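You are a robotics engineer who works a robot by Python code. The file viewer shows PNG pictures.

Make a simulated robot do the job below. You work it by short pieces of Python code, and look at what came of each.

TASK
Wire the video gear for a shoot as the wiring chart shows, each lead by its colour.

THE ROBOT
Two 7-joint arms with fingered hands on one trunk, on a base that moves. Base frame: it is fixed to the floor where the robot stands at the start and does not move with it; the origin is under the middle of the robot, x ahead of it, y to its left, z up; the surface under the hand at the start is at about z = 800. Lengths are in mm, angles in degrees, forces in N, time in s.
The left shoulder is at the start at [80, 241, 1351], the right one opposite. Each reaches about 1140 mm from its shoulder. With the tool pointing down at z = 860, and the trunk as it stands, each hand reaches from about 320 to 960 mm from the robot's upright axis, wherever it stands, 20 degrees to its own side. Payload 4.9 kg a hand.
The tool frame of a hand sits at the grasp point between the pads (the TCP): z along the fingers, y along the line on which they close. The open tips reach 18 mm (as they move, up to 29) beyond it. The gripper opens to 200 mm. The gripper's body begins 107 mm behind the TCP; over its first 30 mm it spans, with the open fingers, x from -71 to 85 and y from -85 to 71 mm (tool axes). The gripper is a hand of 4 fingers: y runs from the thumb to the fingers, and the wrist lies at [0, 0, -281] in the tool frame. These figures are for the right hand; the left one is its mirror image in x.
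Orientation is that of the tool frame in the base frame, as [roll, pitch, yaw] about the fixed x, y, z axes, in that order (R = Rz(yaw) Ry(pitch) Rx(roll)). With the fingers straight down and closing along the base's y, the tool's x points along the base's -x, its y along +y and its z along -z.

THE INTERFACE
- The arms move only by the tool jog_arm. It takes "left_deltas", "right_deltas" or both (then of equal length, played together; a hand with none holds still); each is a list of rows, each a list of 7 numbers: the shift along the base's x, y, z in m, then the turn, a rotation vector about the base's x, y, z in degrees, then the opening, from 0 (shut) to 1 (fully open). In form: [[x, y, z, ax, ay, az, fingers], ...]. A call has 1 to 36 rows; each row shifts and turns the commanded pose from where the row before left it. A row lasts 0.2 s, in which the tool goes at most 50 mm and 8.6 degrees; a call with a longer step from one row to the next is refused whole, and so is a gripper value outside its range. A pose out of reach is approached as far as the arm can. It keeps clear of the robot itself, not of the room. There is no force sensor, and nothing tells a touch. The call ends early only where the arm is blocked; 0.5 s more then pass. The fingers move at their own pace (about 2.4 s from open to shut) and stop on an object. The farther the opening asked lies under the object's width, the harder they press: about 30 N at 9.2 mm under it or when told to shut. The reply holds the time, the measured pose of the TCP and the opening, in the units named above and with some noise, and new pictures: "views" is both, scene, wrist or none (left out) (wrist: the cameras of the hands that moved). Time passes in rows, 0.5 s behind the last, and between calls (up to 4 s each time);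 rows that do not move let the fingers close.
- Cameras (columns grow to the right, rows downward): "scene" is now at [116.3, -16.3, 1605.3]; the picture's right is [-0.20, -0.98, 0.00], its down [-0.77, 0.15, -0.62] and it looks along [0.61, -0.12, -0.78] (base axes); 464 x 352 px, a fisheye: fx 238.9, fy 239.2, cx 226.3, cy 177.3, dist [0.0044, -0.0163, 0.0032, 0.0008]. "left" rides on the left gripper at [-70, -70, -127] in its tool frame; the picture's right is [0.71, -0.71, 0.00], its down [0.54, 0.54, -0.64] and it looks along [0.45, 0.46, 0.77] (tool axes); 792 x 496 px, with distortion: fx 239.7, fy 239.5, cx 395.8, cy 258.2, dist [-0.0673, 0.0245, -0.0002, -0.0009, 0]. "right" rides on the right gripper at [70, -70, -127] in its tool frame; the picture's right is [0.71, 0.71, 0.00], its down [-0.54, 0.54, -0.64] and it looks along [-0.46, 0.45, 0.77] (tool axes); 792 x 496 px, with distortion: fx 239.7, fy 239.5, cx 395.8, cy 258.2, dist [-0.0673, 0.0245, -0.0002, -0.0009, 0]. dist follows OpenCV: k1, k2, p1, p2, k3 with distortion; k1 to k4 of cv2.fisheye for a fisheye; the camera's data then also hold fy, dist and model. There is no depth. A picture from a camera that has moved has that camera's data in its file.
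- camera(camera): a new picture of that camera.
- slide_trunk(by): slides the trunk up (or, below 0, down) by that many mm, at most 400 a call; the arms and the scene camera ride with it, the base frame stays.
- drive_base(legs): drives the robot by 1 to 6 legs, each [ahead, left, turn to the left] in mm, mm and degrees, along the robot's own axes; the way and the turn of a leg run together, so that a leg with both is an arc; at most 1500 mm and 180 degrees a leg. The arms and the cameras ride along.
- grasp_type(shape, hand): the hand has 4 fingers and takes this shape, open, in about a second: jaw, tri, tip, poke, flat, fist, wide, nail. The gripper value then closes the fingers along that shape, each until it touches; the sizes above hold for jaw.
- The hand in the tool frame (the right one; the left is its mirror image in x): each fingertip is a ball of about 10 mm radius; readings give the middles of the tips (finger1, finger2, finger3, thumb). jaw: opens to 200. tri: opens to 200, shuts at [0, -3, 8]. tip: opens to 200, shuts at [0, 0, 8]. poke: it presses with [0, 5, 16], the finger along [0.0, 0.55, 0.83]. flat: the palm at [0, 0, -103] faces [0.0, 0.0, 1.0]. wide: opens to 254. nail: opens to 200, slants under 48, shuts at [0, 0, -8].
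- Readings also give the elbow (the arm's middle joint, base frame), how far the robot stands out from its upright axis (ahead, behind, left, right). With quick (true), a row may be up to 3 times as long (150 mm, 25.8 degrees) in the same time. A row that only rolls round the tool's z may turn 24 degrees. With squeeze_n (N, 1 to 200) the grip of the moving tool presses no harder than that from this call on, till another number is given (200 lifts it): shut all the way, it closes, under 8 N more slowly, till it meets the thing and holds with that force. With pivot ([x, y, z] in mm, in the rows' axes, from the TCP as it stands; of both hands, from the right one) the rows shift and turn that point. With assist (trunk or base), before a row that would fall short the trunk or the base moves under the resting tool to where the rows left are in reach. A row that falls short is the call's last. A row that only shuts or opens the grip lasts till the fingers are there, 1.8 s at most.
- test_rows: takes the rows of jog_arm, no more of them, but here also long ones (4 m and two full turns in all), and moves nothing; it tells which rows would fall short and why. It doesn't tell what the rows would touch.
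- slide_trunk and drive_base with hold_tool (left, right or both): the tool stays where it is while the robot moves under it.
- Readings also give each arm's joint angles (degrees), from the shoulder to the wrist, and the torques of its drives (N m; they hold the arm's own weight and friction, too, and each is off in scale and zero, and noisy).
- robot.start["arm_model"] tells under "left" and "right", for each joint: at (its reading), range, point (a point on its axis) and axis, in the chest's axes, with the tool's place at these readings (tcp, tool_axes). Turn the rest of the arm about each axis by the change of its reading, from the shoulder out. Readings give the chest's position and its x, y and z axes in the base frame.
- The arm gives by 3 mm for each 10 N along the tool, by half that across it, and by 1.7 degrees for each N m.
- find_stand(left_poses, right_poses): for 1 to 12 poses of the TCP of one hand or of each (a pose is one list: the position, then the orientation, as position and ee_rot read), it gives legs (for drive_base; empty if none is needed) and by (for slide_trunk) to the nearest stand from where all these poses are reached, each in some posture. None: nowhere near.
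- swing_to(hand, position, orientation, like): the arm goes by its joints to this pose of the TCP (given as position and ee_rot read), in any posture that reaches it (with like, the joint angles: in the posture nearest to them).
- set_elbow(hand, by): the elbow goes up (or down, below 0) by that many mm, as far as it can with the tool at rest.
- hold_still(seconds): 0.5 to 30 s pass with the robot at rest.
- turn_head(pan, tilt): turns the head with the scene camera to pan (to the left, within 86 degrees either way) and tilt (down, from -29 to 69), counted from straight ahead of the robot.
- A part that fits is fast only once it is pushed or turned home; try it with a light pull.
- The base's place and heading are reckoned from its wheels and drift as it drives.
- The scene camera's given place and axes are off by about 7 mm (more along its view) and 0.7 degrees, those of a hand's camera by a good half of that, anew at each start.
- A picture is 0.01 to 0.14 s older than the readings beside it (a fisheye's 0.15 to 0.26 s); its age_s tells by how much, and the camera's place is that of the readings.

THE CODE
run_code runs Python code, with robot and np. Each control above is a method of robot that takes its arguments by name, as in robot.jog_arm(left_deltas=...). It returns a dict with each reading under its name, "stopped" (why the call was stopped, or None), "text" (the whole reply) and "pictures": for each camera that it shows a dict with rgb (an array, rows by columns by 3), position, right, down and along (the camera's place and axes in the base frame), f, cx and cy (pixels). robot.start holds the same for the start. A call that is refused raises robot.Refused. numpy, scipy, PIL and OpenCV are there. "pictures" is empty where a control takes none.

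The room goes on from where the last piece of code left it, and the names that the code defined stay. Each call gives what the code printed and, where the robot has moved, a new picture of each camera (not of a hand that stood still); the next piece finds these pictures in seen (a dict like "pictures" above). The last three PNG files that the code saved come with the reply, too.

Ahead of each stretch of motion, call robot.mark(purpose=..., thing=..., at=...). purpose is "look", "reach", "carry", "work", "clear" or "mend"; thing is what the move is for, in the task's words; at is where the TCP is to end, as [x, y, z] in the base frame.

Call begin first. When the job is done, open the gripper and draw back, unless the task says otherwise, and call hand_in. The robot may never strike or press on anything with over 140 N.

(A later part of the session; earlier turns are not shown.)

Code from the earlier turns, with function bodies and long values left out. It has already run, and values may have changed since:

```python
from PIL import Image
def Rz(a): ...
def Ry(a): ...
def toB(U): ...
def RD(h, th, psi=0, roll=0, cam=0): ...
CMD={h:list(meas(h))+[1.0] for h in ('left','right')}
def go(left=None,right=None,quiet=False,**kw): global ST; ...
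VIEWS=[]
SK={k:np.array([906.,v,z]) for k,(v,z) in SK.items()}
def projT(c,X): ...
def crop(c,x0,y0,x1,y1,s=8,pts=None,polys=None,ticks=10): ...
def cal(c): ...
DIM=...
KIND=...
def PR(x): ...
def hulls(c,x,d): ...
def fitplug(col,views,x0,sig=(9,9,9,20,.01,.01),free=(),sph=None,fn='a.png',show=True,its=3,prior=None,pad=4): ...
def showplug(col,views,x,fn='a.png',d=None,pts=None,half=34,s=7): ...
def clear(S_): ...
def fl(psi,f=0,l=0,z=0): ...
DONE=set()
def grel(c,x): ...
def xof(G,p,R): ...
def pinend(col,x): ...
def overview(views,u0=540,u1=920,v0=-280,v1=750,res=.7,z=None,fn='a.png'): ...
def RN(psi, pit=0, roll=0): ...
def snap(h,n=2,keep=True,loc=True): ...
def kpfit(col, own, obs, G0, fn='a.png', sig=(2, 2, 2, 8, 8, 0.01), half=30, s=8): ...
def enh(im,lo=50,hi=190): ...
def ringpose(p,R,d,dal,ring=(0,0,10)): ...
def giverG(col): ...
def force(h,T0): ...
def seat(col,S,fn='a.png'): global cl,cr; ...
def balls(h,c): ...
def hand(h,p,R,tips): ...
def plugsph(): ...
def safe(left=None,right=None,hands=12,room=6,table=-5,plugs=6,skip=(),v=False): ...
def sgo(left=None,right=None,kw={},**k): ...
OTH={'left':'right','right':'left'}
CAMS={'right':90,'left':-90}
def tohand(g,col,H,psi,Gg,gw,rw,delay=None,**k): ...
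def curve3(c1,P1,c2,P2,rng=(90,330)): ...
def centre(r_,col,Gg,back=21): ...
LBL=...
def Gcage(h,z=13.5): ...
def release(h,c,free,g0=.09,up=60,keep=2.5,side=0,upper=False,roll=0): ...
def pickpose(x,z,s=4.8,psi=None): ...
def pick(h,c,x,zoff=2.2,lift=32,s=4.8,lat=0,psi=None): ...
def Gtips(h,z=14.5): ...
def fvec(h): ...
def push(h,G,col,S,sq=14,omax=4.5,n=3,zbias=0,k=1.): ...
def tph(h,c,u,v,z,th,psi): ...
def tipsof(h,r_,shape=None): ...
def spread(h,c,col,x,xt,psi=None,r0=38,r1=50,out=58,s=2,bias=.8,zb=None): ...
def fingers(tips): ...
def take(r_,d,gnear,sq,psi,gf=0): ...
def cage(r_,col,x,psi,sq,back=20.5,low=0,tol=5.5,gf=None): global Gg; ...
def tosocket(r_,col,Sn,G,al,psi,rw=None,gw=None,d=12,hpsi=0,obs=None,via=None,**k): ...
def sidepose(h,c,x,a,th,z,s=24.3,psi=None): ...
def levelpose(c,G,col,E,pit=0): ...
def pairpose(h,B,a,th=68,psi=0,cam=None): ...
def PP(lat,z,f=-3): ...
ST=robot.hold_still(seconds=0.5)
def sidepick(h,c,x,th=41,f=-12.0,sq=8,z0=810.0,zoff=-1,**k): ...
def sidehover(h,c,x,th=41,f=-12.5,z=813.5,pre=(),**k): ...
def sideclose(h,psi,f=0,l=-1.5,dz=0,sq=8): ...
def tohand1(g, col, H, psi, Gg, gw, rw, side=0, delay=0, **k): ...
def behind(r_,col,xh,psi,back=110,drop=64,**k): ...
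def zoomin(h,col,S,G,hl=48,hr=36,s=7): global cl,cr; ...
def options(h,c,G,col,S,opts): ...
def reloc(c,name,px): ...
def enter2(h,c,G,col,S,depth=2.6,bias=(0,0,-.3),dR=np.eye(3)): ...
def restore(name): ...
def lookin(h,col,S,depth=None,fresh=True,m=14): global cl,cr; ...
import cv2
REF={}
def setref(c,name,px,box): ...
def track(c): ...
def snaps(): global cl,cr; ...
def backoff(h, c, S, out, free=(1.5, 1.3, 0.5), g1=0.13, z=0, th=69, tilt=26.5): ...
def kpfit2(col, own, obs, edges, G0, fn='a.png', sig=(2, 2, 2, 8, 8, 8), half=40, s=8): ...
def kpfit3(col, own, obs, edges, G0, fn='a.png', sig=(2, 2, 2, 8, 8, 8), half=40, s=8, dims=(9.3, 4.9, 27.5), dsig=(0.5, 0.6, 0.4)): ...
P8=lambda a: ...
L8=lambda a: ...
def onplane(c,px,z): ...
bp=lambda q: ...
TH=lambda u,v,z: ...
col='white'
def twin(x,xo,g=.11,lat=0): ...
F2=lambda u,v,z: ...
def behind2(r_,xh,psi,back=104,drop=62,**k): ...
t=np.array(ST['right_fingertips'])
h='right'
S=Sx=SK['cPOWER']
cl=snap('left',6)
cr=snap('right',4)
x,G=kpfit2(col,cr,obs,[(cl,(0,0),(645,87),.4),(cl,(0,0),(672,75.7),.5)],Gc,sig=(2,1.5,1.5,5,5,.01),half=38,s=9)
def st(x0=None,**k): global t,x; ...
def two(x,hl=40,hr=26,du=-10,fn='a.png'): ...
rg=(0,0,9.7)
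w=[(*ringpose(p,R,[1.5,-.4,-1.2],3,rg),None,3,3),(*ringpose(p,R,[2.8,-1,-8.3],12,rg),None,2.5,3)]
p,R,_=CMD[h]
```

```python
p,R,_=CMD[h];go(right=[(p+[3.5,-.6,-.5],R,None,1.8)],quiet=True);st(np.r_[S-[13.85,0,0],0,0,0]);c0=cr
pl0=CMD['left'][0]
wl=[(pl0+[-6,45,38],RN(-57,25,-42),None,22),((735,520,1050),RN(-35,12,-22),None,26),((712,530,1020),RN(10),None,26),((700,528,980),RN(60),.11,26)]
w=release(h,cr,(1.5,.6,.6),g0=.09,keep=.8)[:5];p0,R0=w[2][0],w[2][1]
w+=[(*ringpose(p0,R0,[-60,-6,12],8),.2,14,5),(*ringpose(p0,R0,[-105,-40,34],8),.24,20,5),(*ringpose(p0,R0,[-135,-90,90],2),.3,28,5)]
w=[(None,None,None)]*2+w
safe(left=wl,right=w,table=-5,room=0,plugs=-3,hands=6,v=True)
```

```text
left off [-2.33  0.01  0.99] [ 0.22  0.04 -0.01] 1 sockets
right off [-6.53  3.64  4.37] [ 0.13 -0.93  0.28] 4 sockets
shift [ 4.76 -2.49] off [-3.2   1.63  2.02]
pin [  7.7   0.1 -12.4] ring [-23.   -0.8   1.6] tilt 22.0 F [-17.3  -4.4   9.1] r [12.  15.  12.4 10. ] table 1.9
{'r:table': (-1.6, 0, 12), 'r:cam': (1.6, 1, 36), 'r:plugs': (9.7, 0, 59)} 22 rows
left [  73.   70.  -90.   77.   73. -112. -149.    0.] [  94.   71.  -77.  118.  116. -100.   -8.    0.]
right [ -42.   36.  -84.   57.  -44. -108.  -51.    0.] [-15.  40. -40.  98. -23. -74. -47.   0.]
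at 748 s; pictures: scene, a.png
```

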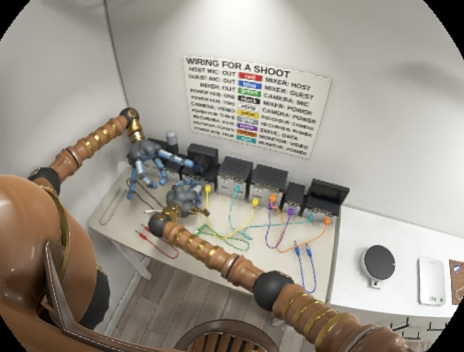

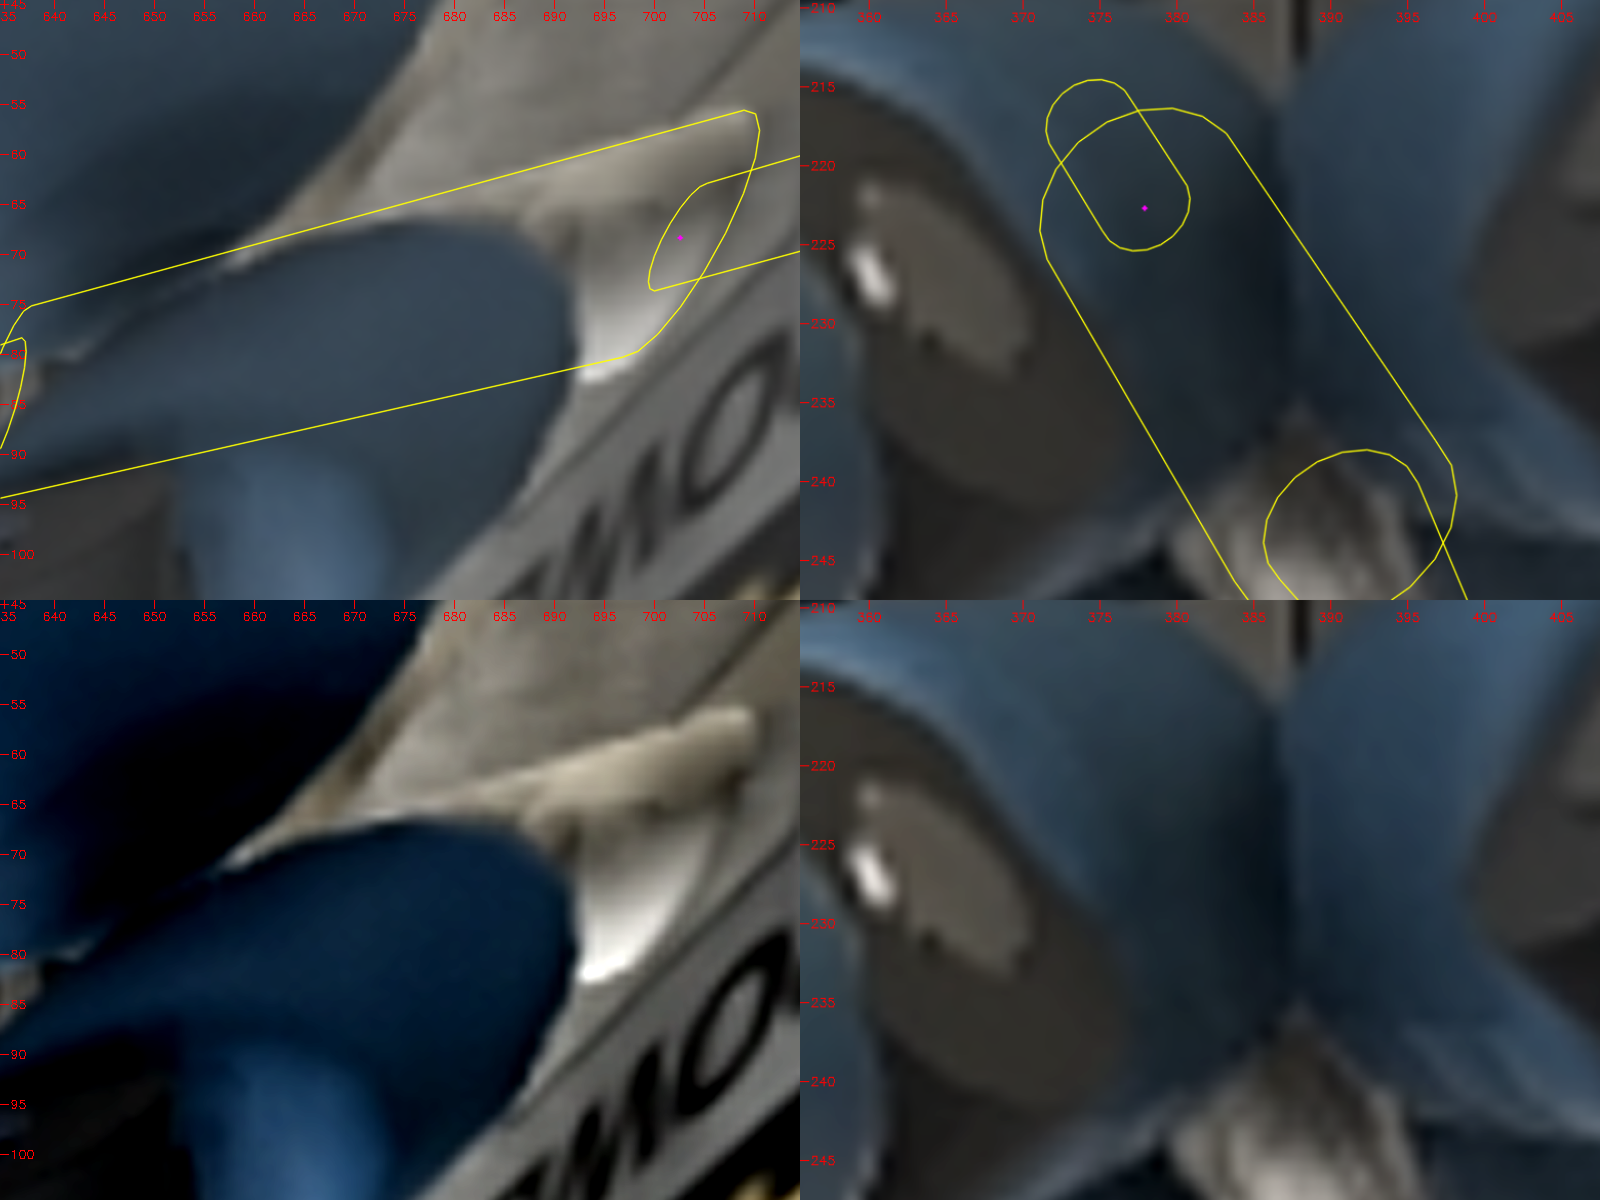

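```python
robot.mark(purpose='clear',thing='white plug, seated',at=toB(w[-1][0]).tolist())
go(left=wl,right=w,quiet=True);DONE.add('cPOWER');EXCL=set();REF.clear();seat(col,S)
overview([cl,cr],u0=560,u1=920,v0=150,v1=740,res=.45,fn='c.png');
```

```text
left off [ 0.39 -1.06 -1.33] [-0.5   0.13  0.31] 6 sockets
right off [1.72 0.31 2.08] [-0.26 -0.01 -0.25] 9 sockets
at 753 s; pictures: scene, right, left, a.png, c.png
```

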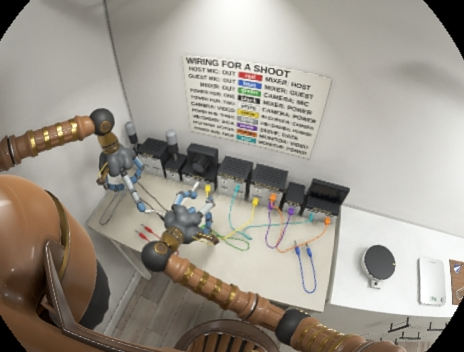

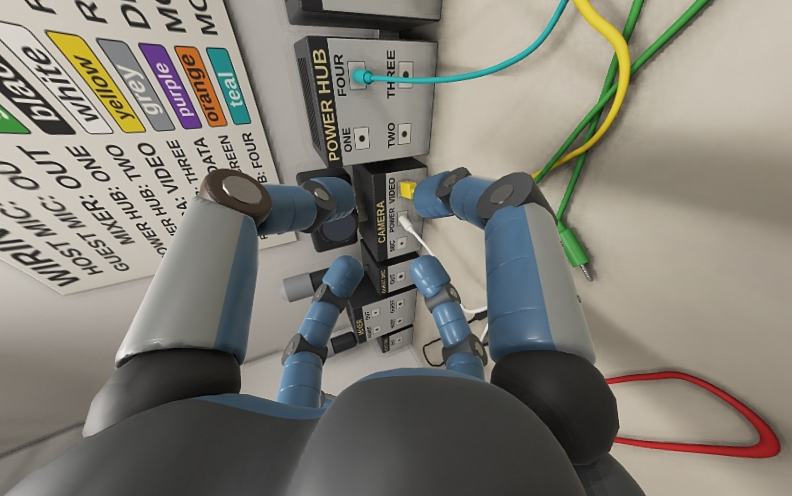

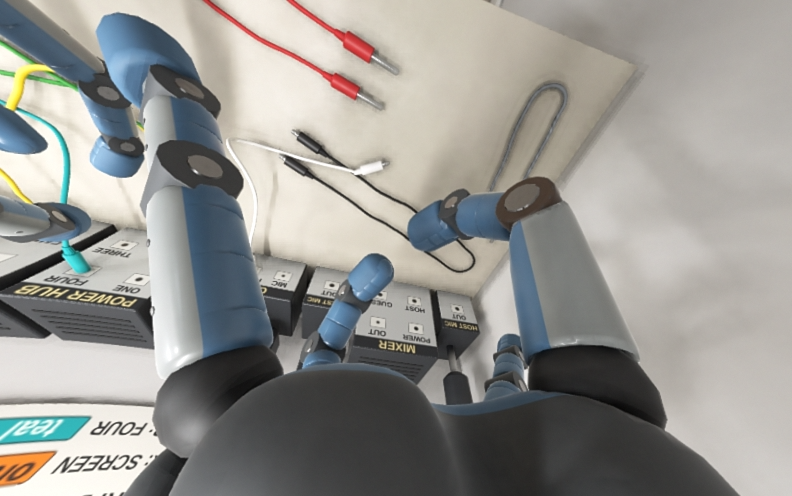

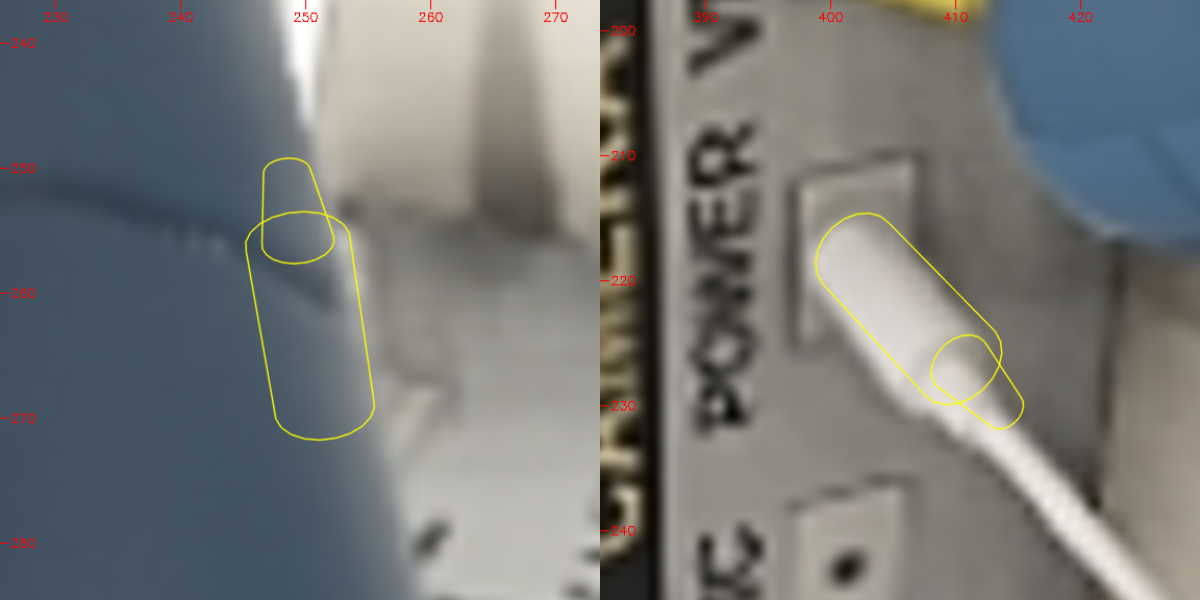

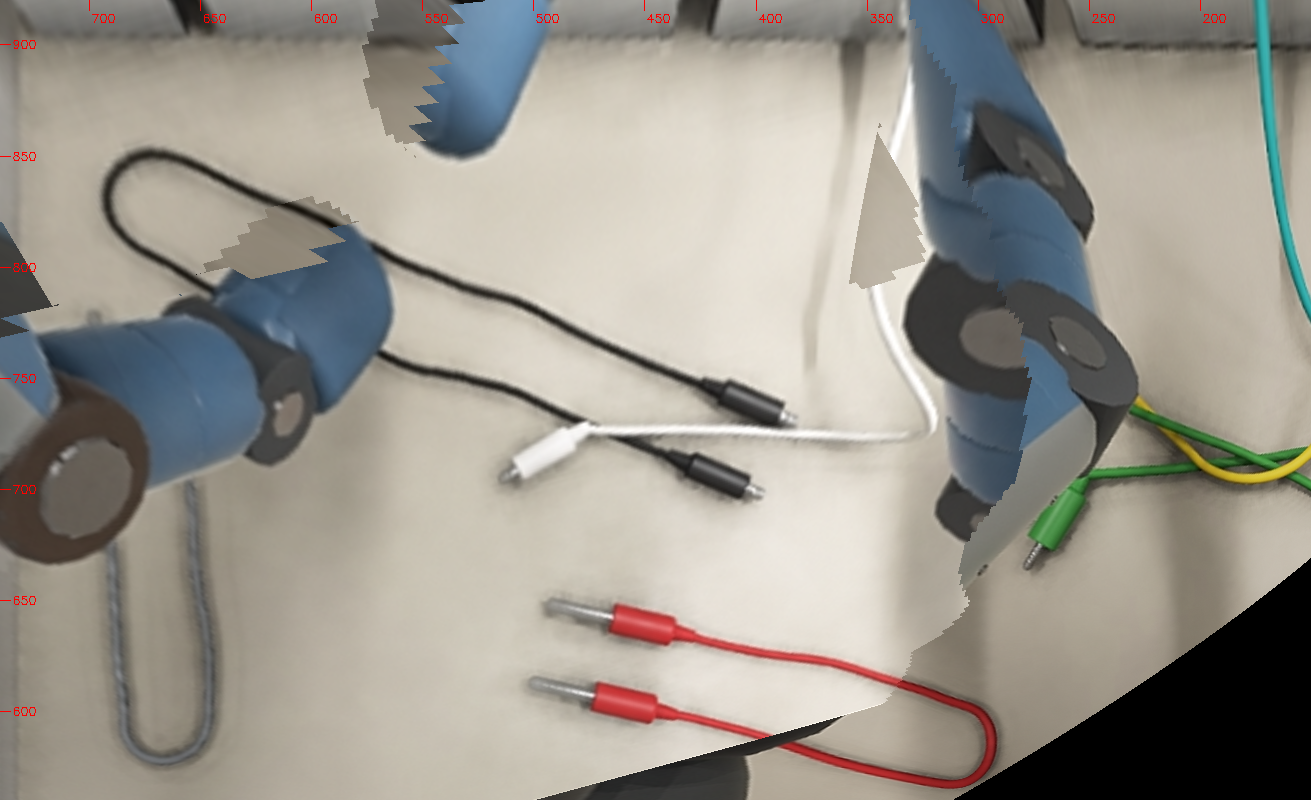

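```python
xb=fitplug(col,[cl],[712,497,807.5,122,-3,0],sig=(9,9,.8,20,4,.01),fn='b.png');print(xb)
ph,Rk=pickpose(xb,836)
robot.mark(purpose='reach',thing='second white plug',at=toB(pickpose(xb,801.7)[0]).tolist())
sgo(left=[(ph+[-3,8,55],RN(xb[3]-12),.11,26),(ph,Rk,.11,18)],right=[((700,190,960),RD('right',70,6,0,90),.4,16,3)],kw=dict(quiet=True));cl=snap('left',3)
xb=fitplug(col,[cl],xb,sig=(9,9,.6,20,4,.01),fn='a.png');print(xb)
```

```text
[715.89 494.94 806.53 119.03  -3.84  -0.  ]
{'l:wall': (20.0, 0, 97)} 10 rows
no sockets
left off [-1.39 -0.76  0.47] [-0.48  0.15 -0.07] 0 sockets
[714.27 496.23 806.57 116.64 -10.31  -0.  ]
at 756 s; pictures: scene, right, left, b.png, a.png
```

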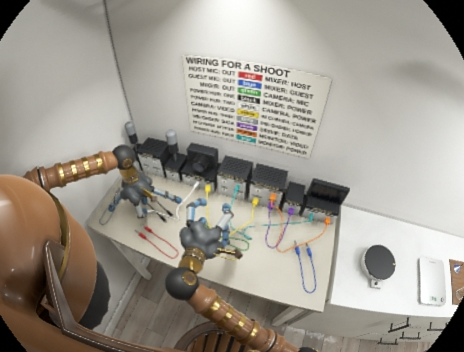

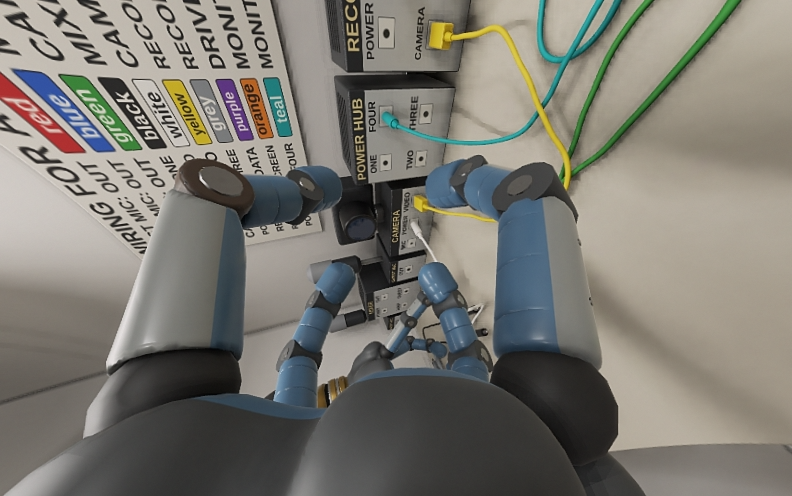

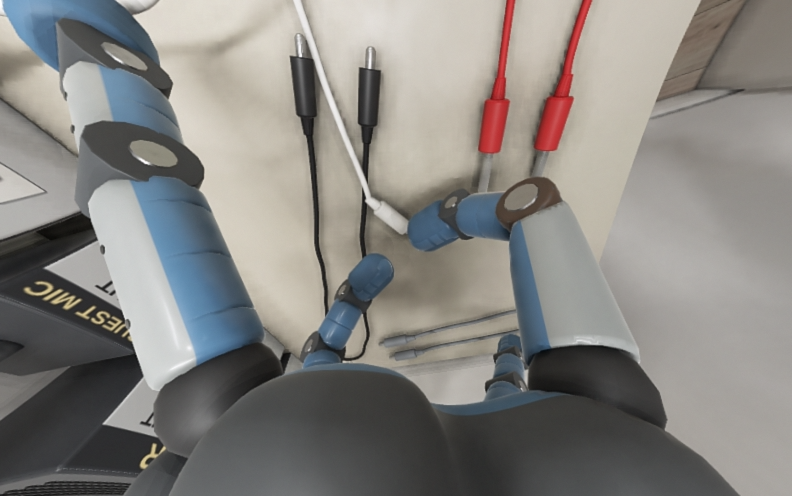

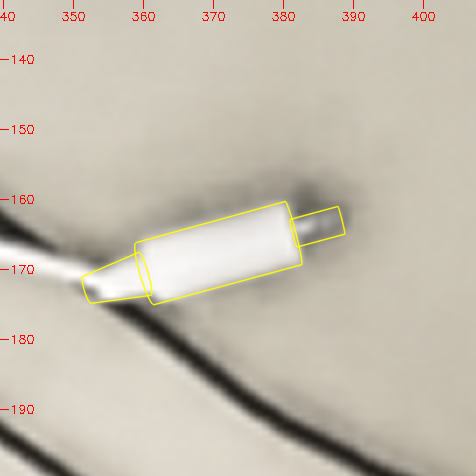

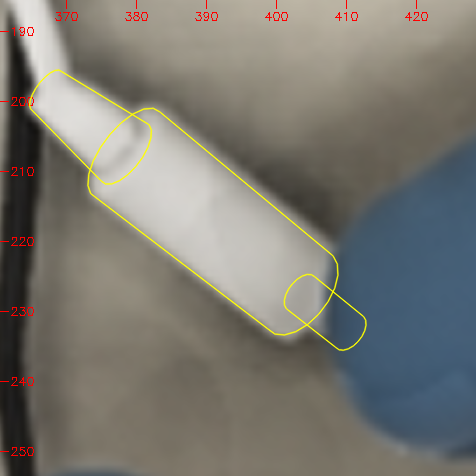

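```python
vprev=[v_ for v_ in VIEWS if v_['h']=='left'][-2]
xb=fitplug(col,[cl],xb+[0,0,1.8,0,5,0],sig=(9,9,.01,20,.01,.01),fn='a.png');print(xb)
gp=pick('left',cl,xb,zoff=1.2,s=4.2);print(gp)
cl=snap('left');Gg=giverG(col);showplug(col,[cl],xof(Gg,*cl['tcp']),fn='b.png')
```

```text
[713.83 495.33 808.36 119.02  -5.31  -0.  ]
gap 8.1 [[-120.3, 0.3, 3.3], [0.1, 13.1, -8.5], [120.4, -0.6, 3.6], [-0.5, -12.5, -9.0]]
5.600000000000001
no sockets
left off [-2.14 -0.75  0.95] [-0.25 -0.08 -0.23] 0 sockets
at 760 s; pictures: scene, left, a.png, b.png
```

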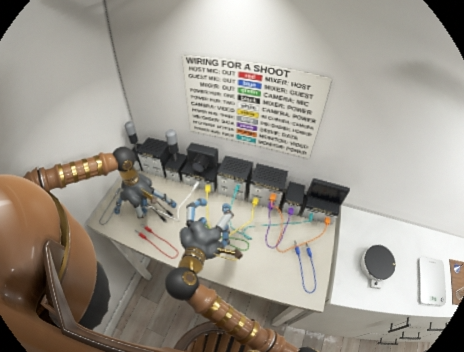

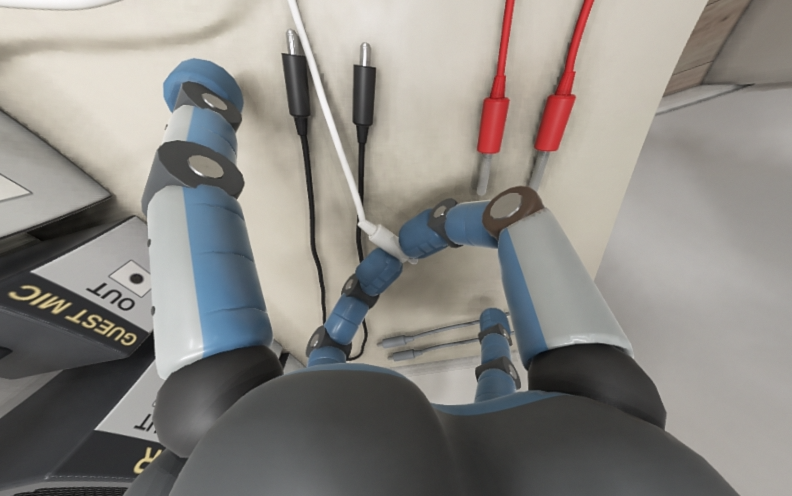

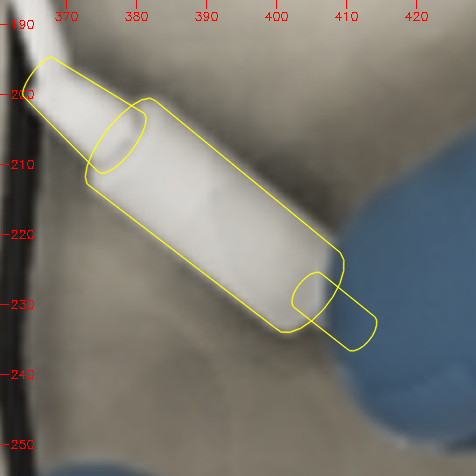

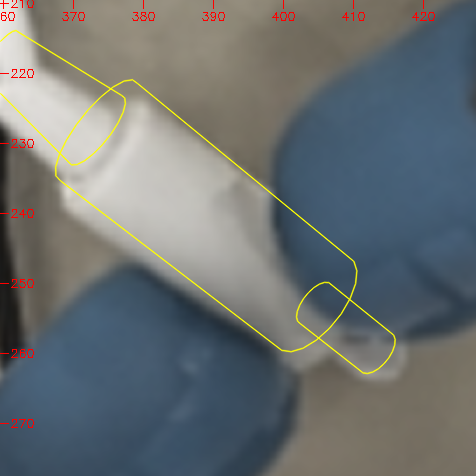

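```python
Gg=(giverG(col)[0]+[1.5,.7,0],giverG(col)[1]);H=np.array([776,252,1012.]);psi=8;p=CMD['left'][0]
gw=[(p+[2,-3,35],None,0,12),((712,455,945),RN(95),0,26),((730,370,1015),RN(52,-6),0,26),((772,275,1052),RN(15,-10),0,24)]
xh=tohand1('left',col,H,psi,Gg,gw,[],side=70,delay=2,hands=10)
showplug(col,[cl,cr],xh,'a.png',half=36,s=9);
```

```text
{'b:hands': (18.4, 21, 0, 43)} 22 rows
left off [-0.83 -0.72 -2.09] [-0.1   0.26 -0.02] 6 sockets
right off [ 0.83 -1.1   0.96] [ 0.02 -0.11 -0.01] 7 sockets
7.1
at 765 s; pictures: scene, right, left, a.png
```

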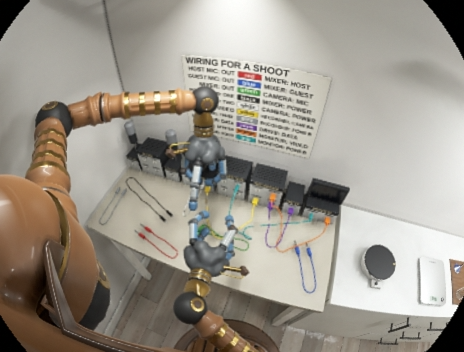

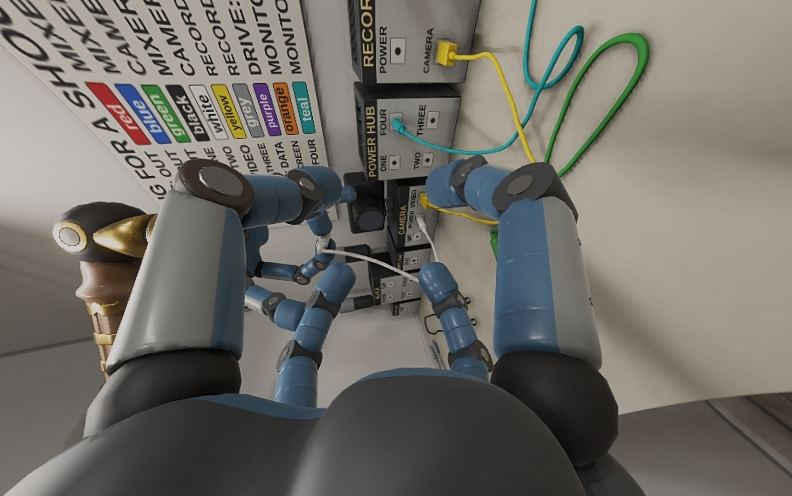

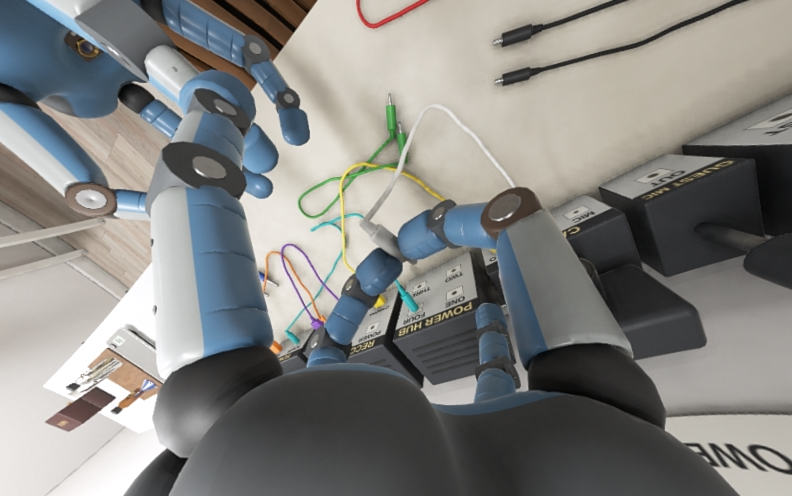

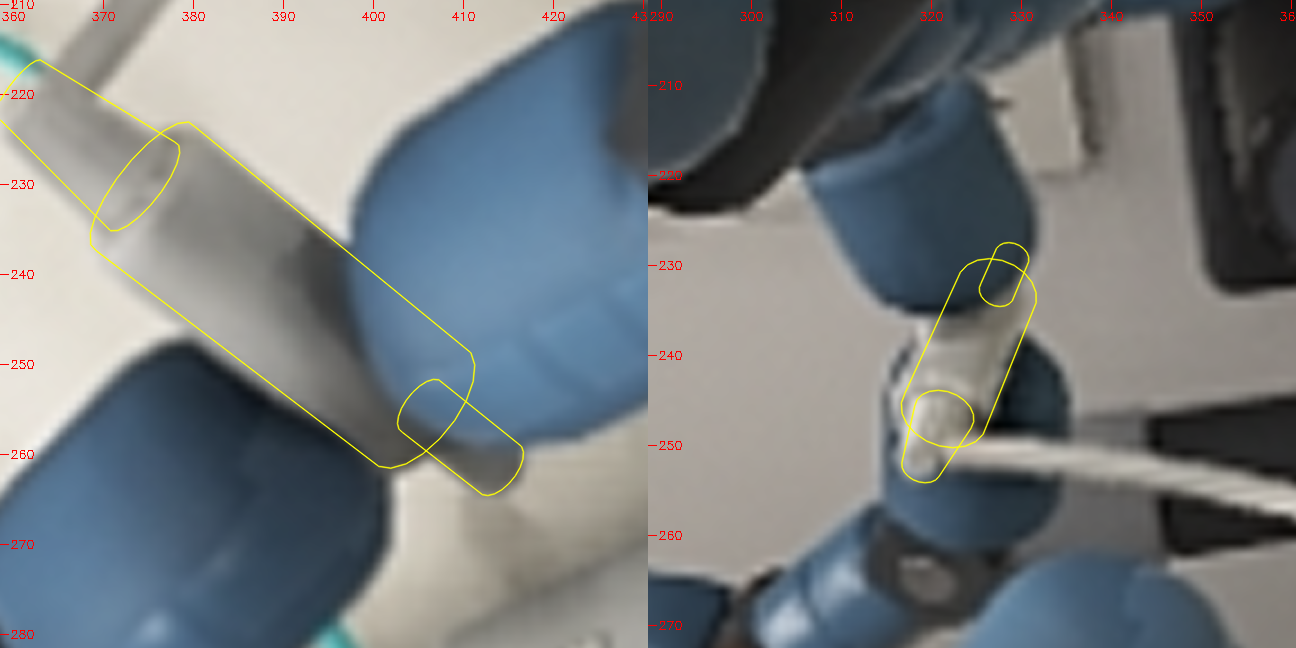

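```python
Y=curve3(cr,[(328,251),(340,252.3),(358,256.5),(375,261),(395,269),(412,278)],cl,[(365,220),(374,209),(387,193),(400,168),(409,143),(418,120),(430,107),(445,108),(470,130)],rng=(90,330))
print(np.c_[(Y[:,:3]-xh[:3])@Rz(psi),Y[:,3]].round(1))
obs=[(cl,(-27.7,0,0),(374,231.2),.6),(cl,(-38.7,0,0),(362.5,220.8),.8),(cl,(8.8,0,0),(413.3,262),1.),(cr,(-27.7,0,0),(320.7,246.3),.7),(cr,(-38.7,0,0),(319,251.5),.7)]
x,_=kpfit(col,cl,obs,Gg,sig=(3,1,2,8,8,.01),half=36,s=9);print(xh,(balls('left',cl)[[1,3]]-x[:3])@PR(x))
```

```text
[[-21.9   1.3  -3.4   0.1]
 [-22.6   5.2 -16.3   0.1]
 [-24.8  13.6 -36.    0.4]
 [-28.9  21.2 -55.2   0.2]
 [-36.9  32.1 -78.    0.3]
 [-44.7  44.8 -97.9   0.4]]
res [ 0.43  0.06 -0.54 -0.12  0.04  0.1   0.3  -0.18 -0.23  0.28] plug [ 775.85  250.76 1009.66    6.66  -16.75   -0.07] 
 in hand: centre [-6.92  1.32 -2.67] axis [99.94  2.18  2.58] pin end [15.72  1.82 -2.09] | pin at [ 797.39  253.27 1003.13]
[ 775.2   251.29 1009.95    7.97  -15.28   -0.07] [[  6.1  -12.     7.46]
 [  6.74  13.92   6.92]]
at 765 s; pictures: a.png
```

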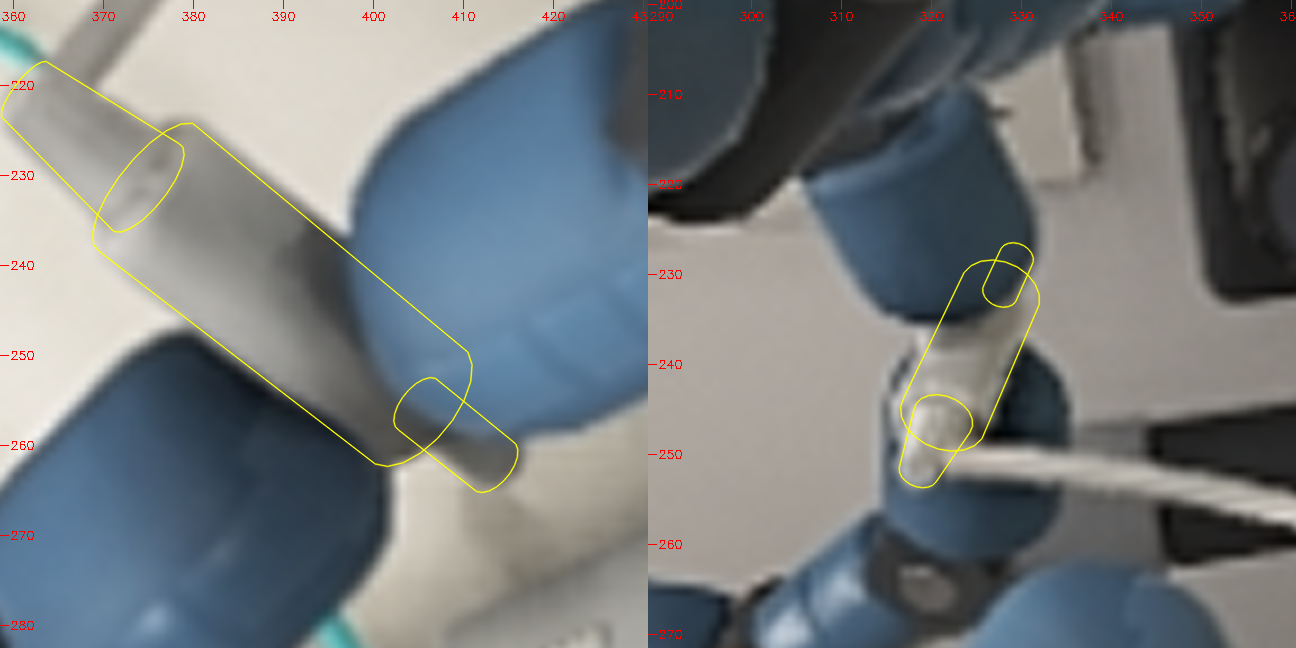

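```python
Gg=grel(cl,x);psi=7
x=behind2('right',x,psi);showplug(col,[cl,cr],x,fn='c.png',half=36,s=9)
def cage2(r_,x,psi,sq,back=24,tol=5.5):
    global Gg
    g=OTH[r_];c={'left':cl,'right':cr};Gg=grel(c[g],x);g1=.17 if KIND[col]=='jack' else .155
    Rr=RD(r_,90,psi,0,CAMS[r_]);pr=x[:3]+PR(x)[:,0]*(13.85-back)-8*Rr[:,2]-c[r_]['off']*[.6,1,1]-Rr[:,2]*1.5
    w=[(pr-28*Rr[:,2],Rr,g1+.15,22),(pr-10*Rr[:,2],Rr,g1+.06,10),(pr,Rr,g1,10)]
    robot.mark(purpose='reach',thing=col+' plug, from the other hand',at=toB(pr).tolist())
    sgo(**{r_:w},hands=-3,kw=dict(quiet=True));d=centre(r_,col,Gg,back);assert np.linalg.norm(d)<tol
    return d
d=cage2('right',x+[0,0,.5,0,0,0],psi,10)
```

```text
{'b:hands': (15.7, 0, 0, 41)} 9 rows
left off [-1.   -0.14 -1.9 ] [-0.09  0.12  0.02] 6 sockets
right off [ 2.4   0.1  -0.63] [-0.06 -0.17 -0.16] 4 sockets
{'b:hands': (5.7, 4, 20, 54)} 5 rows
left off [-0.79 -0.14 -2.06] [-0.09  0.17  0.02] 6 sockets
right off [1.56 0.25 1.33] [-0.06 -0.31 -0.18] 3 sockets
ring error [1.61 1.45 1.57] [[25.9, -0.4, 8.1], [-0.8, 26.6, 7.9], [-27.3, 0.1, 7.9], [-0.1, -25.7, 7.8]]
at 768 s; pictures: scene, right, c.png, a.png
```

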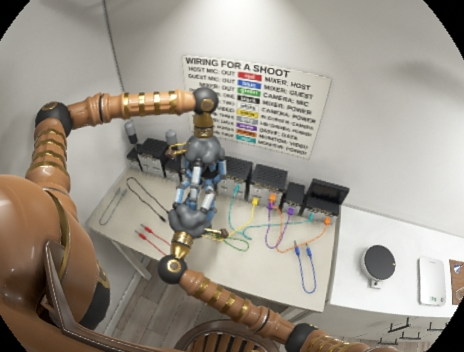

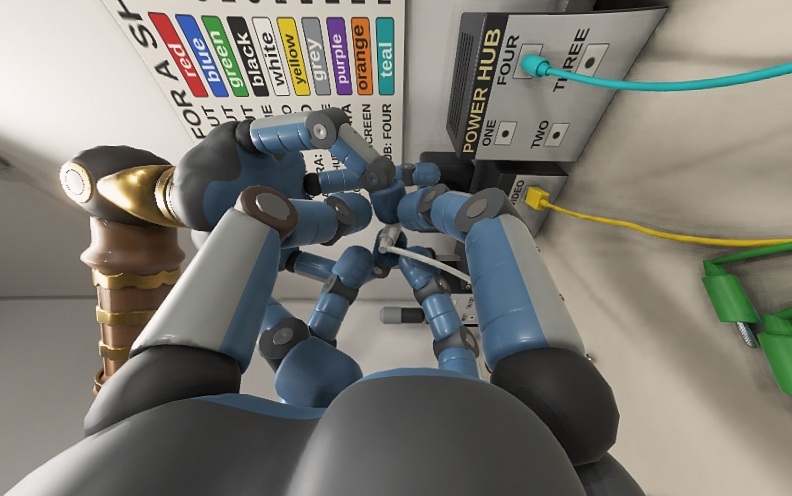

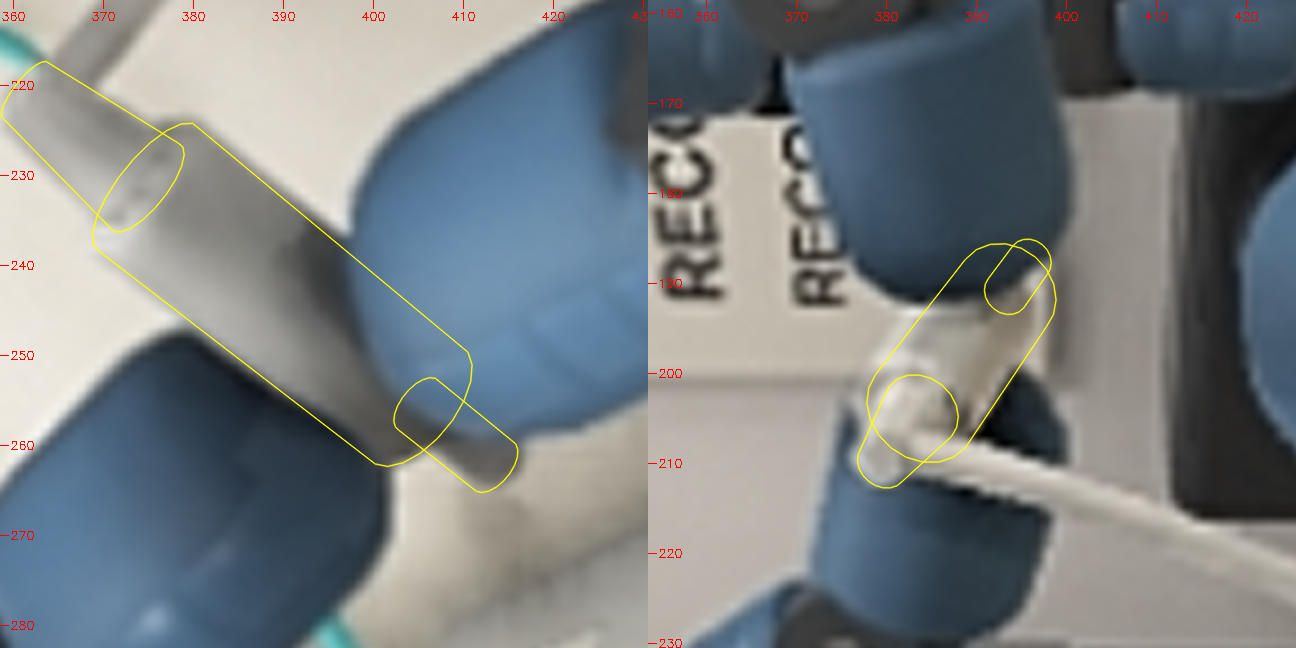

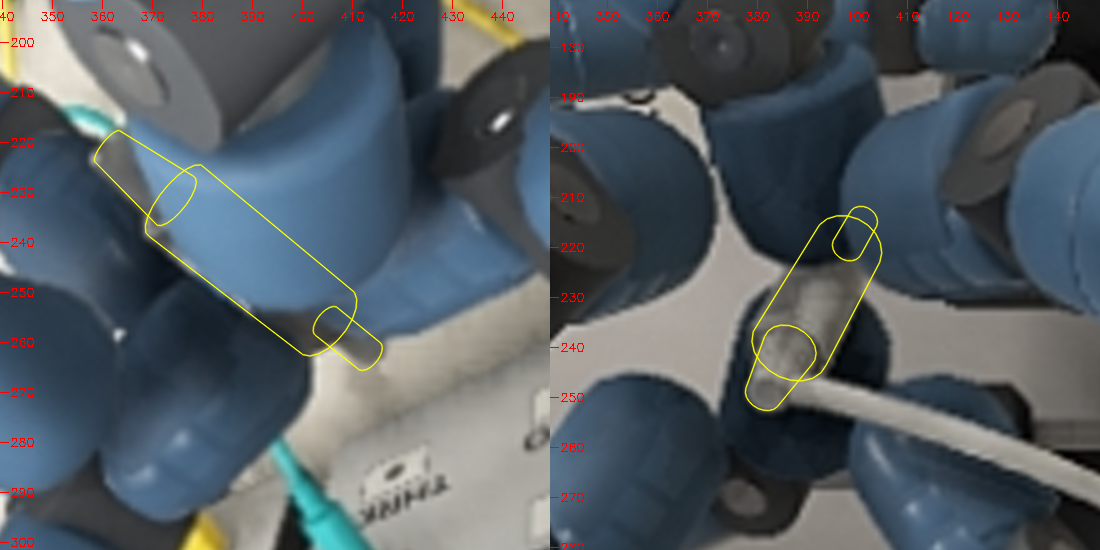

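```python
t=take('right',d,.12,10,psi,0);print(np.hypot(t[:,0],t[:,1]));assert 11<np.hypot(t[:,0],t[:,1]).mean()<16
Gc=Gtips('right',20);S=Sx=SK['TWO'];EXCL={'TWO'}
pL,RL=S+[-153,76,127],RN(-61,28,-45);p0=CMD['left'][0]+fl(psi,38,0,55)
rw=[(None,None,None)]*3+[((772,232,985),RD('right',86,6,0,90),None,18,4),((805,226,915),RD('right',77,2,0,90),None,22,5)]
gw=[(p0+[-20,10,22],RN(0,-9),None,20),((772,320,1108),RN(-20,0,-10),None,30),((752,380,1078),RN(-45,15,-28),None,26),(pL+[0,45,40],RN(-57,25,-42),None,20),(pL,RL,None,15)]
x=tosocket('right',col,'TWO',Gc,14,psi,rw=rw,gw=gw,d=9,via=[-24,0,14],obs=(pL,RL));T0=np.array(ST['right_joint torques'])
def zz(hl=50,du=-16):
    o,w_=(cl,cr) if h=='right' else (cr,cl);m=projT(cal(o),S+[du,0,0])[0].astype(int);print('socket px',projT(cal(o),np.array([S])))
    Image.fromarray(enh(crop(cal(o),m[0]-hl,m[1]-35,m[0]+hl,m[1]+35,int(600/hl),ticks=5),60,200)).save('b.png')
    x0=368 if h=='right' else 388
    Image.fromarray(enh(crop(cal(w_),x0,195,x0+36,262,15,ticks=5),10,220)).save('c.png')
cl=snap('left',6);cr=snap('right',4);zz()
```

```text
cage [[13.5, 0.9, 9.2], [1.3, 13.6, 10.0], [-13.7, -0.6, 10.5], [-0.5, -11.7, 9.3]]
[13.53 13.66 13.71 11.71]
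cage [[13.1, 0.7, 8.8], [1.3, 13.6, 10.0], [-12.7, -0.8, 9.8], [-0.5, -11.7, 9.3]]
{'r:table': (1.2, 18, 30)} 19 rows
left pos [751.13 304.33 968.4 ] err [-0.29  1.43  2.19] rot [ 0.09  0.25 -0.39] gap 39.3 q [  69.9   65.5  -90.    89.7  115.5 -102.5 -137.1] el [ 477.04  584.9  1165.9 ]
right pos [856.03 227.38 851.9 ] err [1.86 1.22 1.79] rot [-0.19  0.18 -0.18] gap 1.8 q [-22.4  20.5 -52.   80.2 -58.6 -74.6 -52.2] el [ 448.42 -165.86  941.2 ]
left off [0.25 0.61 0.43] [ 0.18  0.26 -0.29] 2 sockets
right off [2.06 1.17 0.44] [-0.21  0.17 -0.24] 3 sockets
plug [875.49 227.98 845.07  -0.29 -14.16  -0.21] pin-socket [-6.96  0.96  0.32]
[[13.1, 0.7, 8.8], [1.3, 13.6, 10.0], [-12.7, -0.8, 9.8], [-0.5, -11.7, 9.3]] [0.31, 32.45, 3.4, 14.93, -3.15, 0.43, -0.47]
left off [0.24 0.63 0.44] [ 0.18  0.26 -0.29] 2 sockets
right off [2.06 1.17 0.45] [-0.21  0.17 -0.24] 3 sockets
socket px [[695.73  72.47]]
at 776 s; pictures: scene, right, left, a.png, b.png, c.png
```

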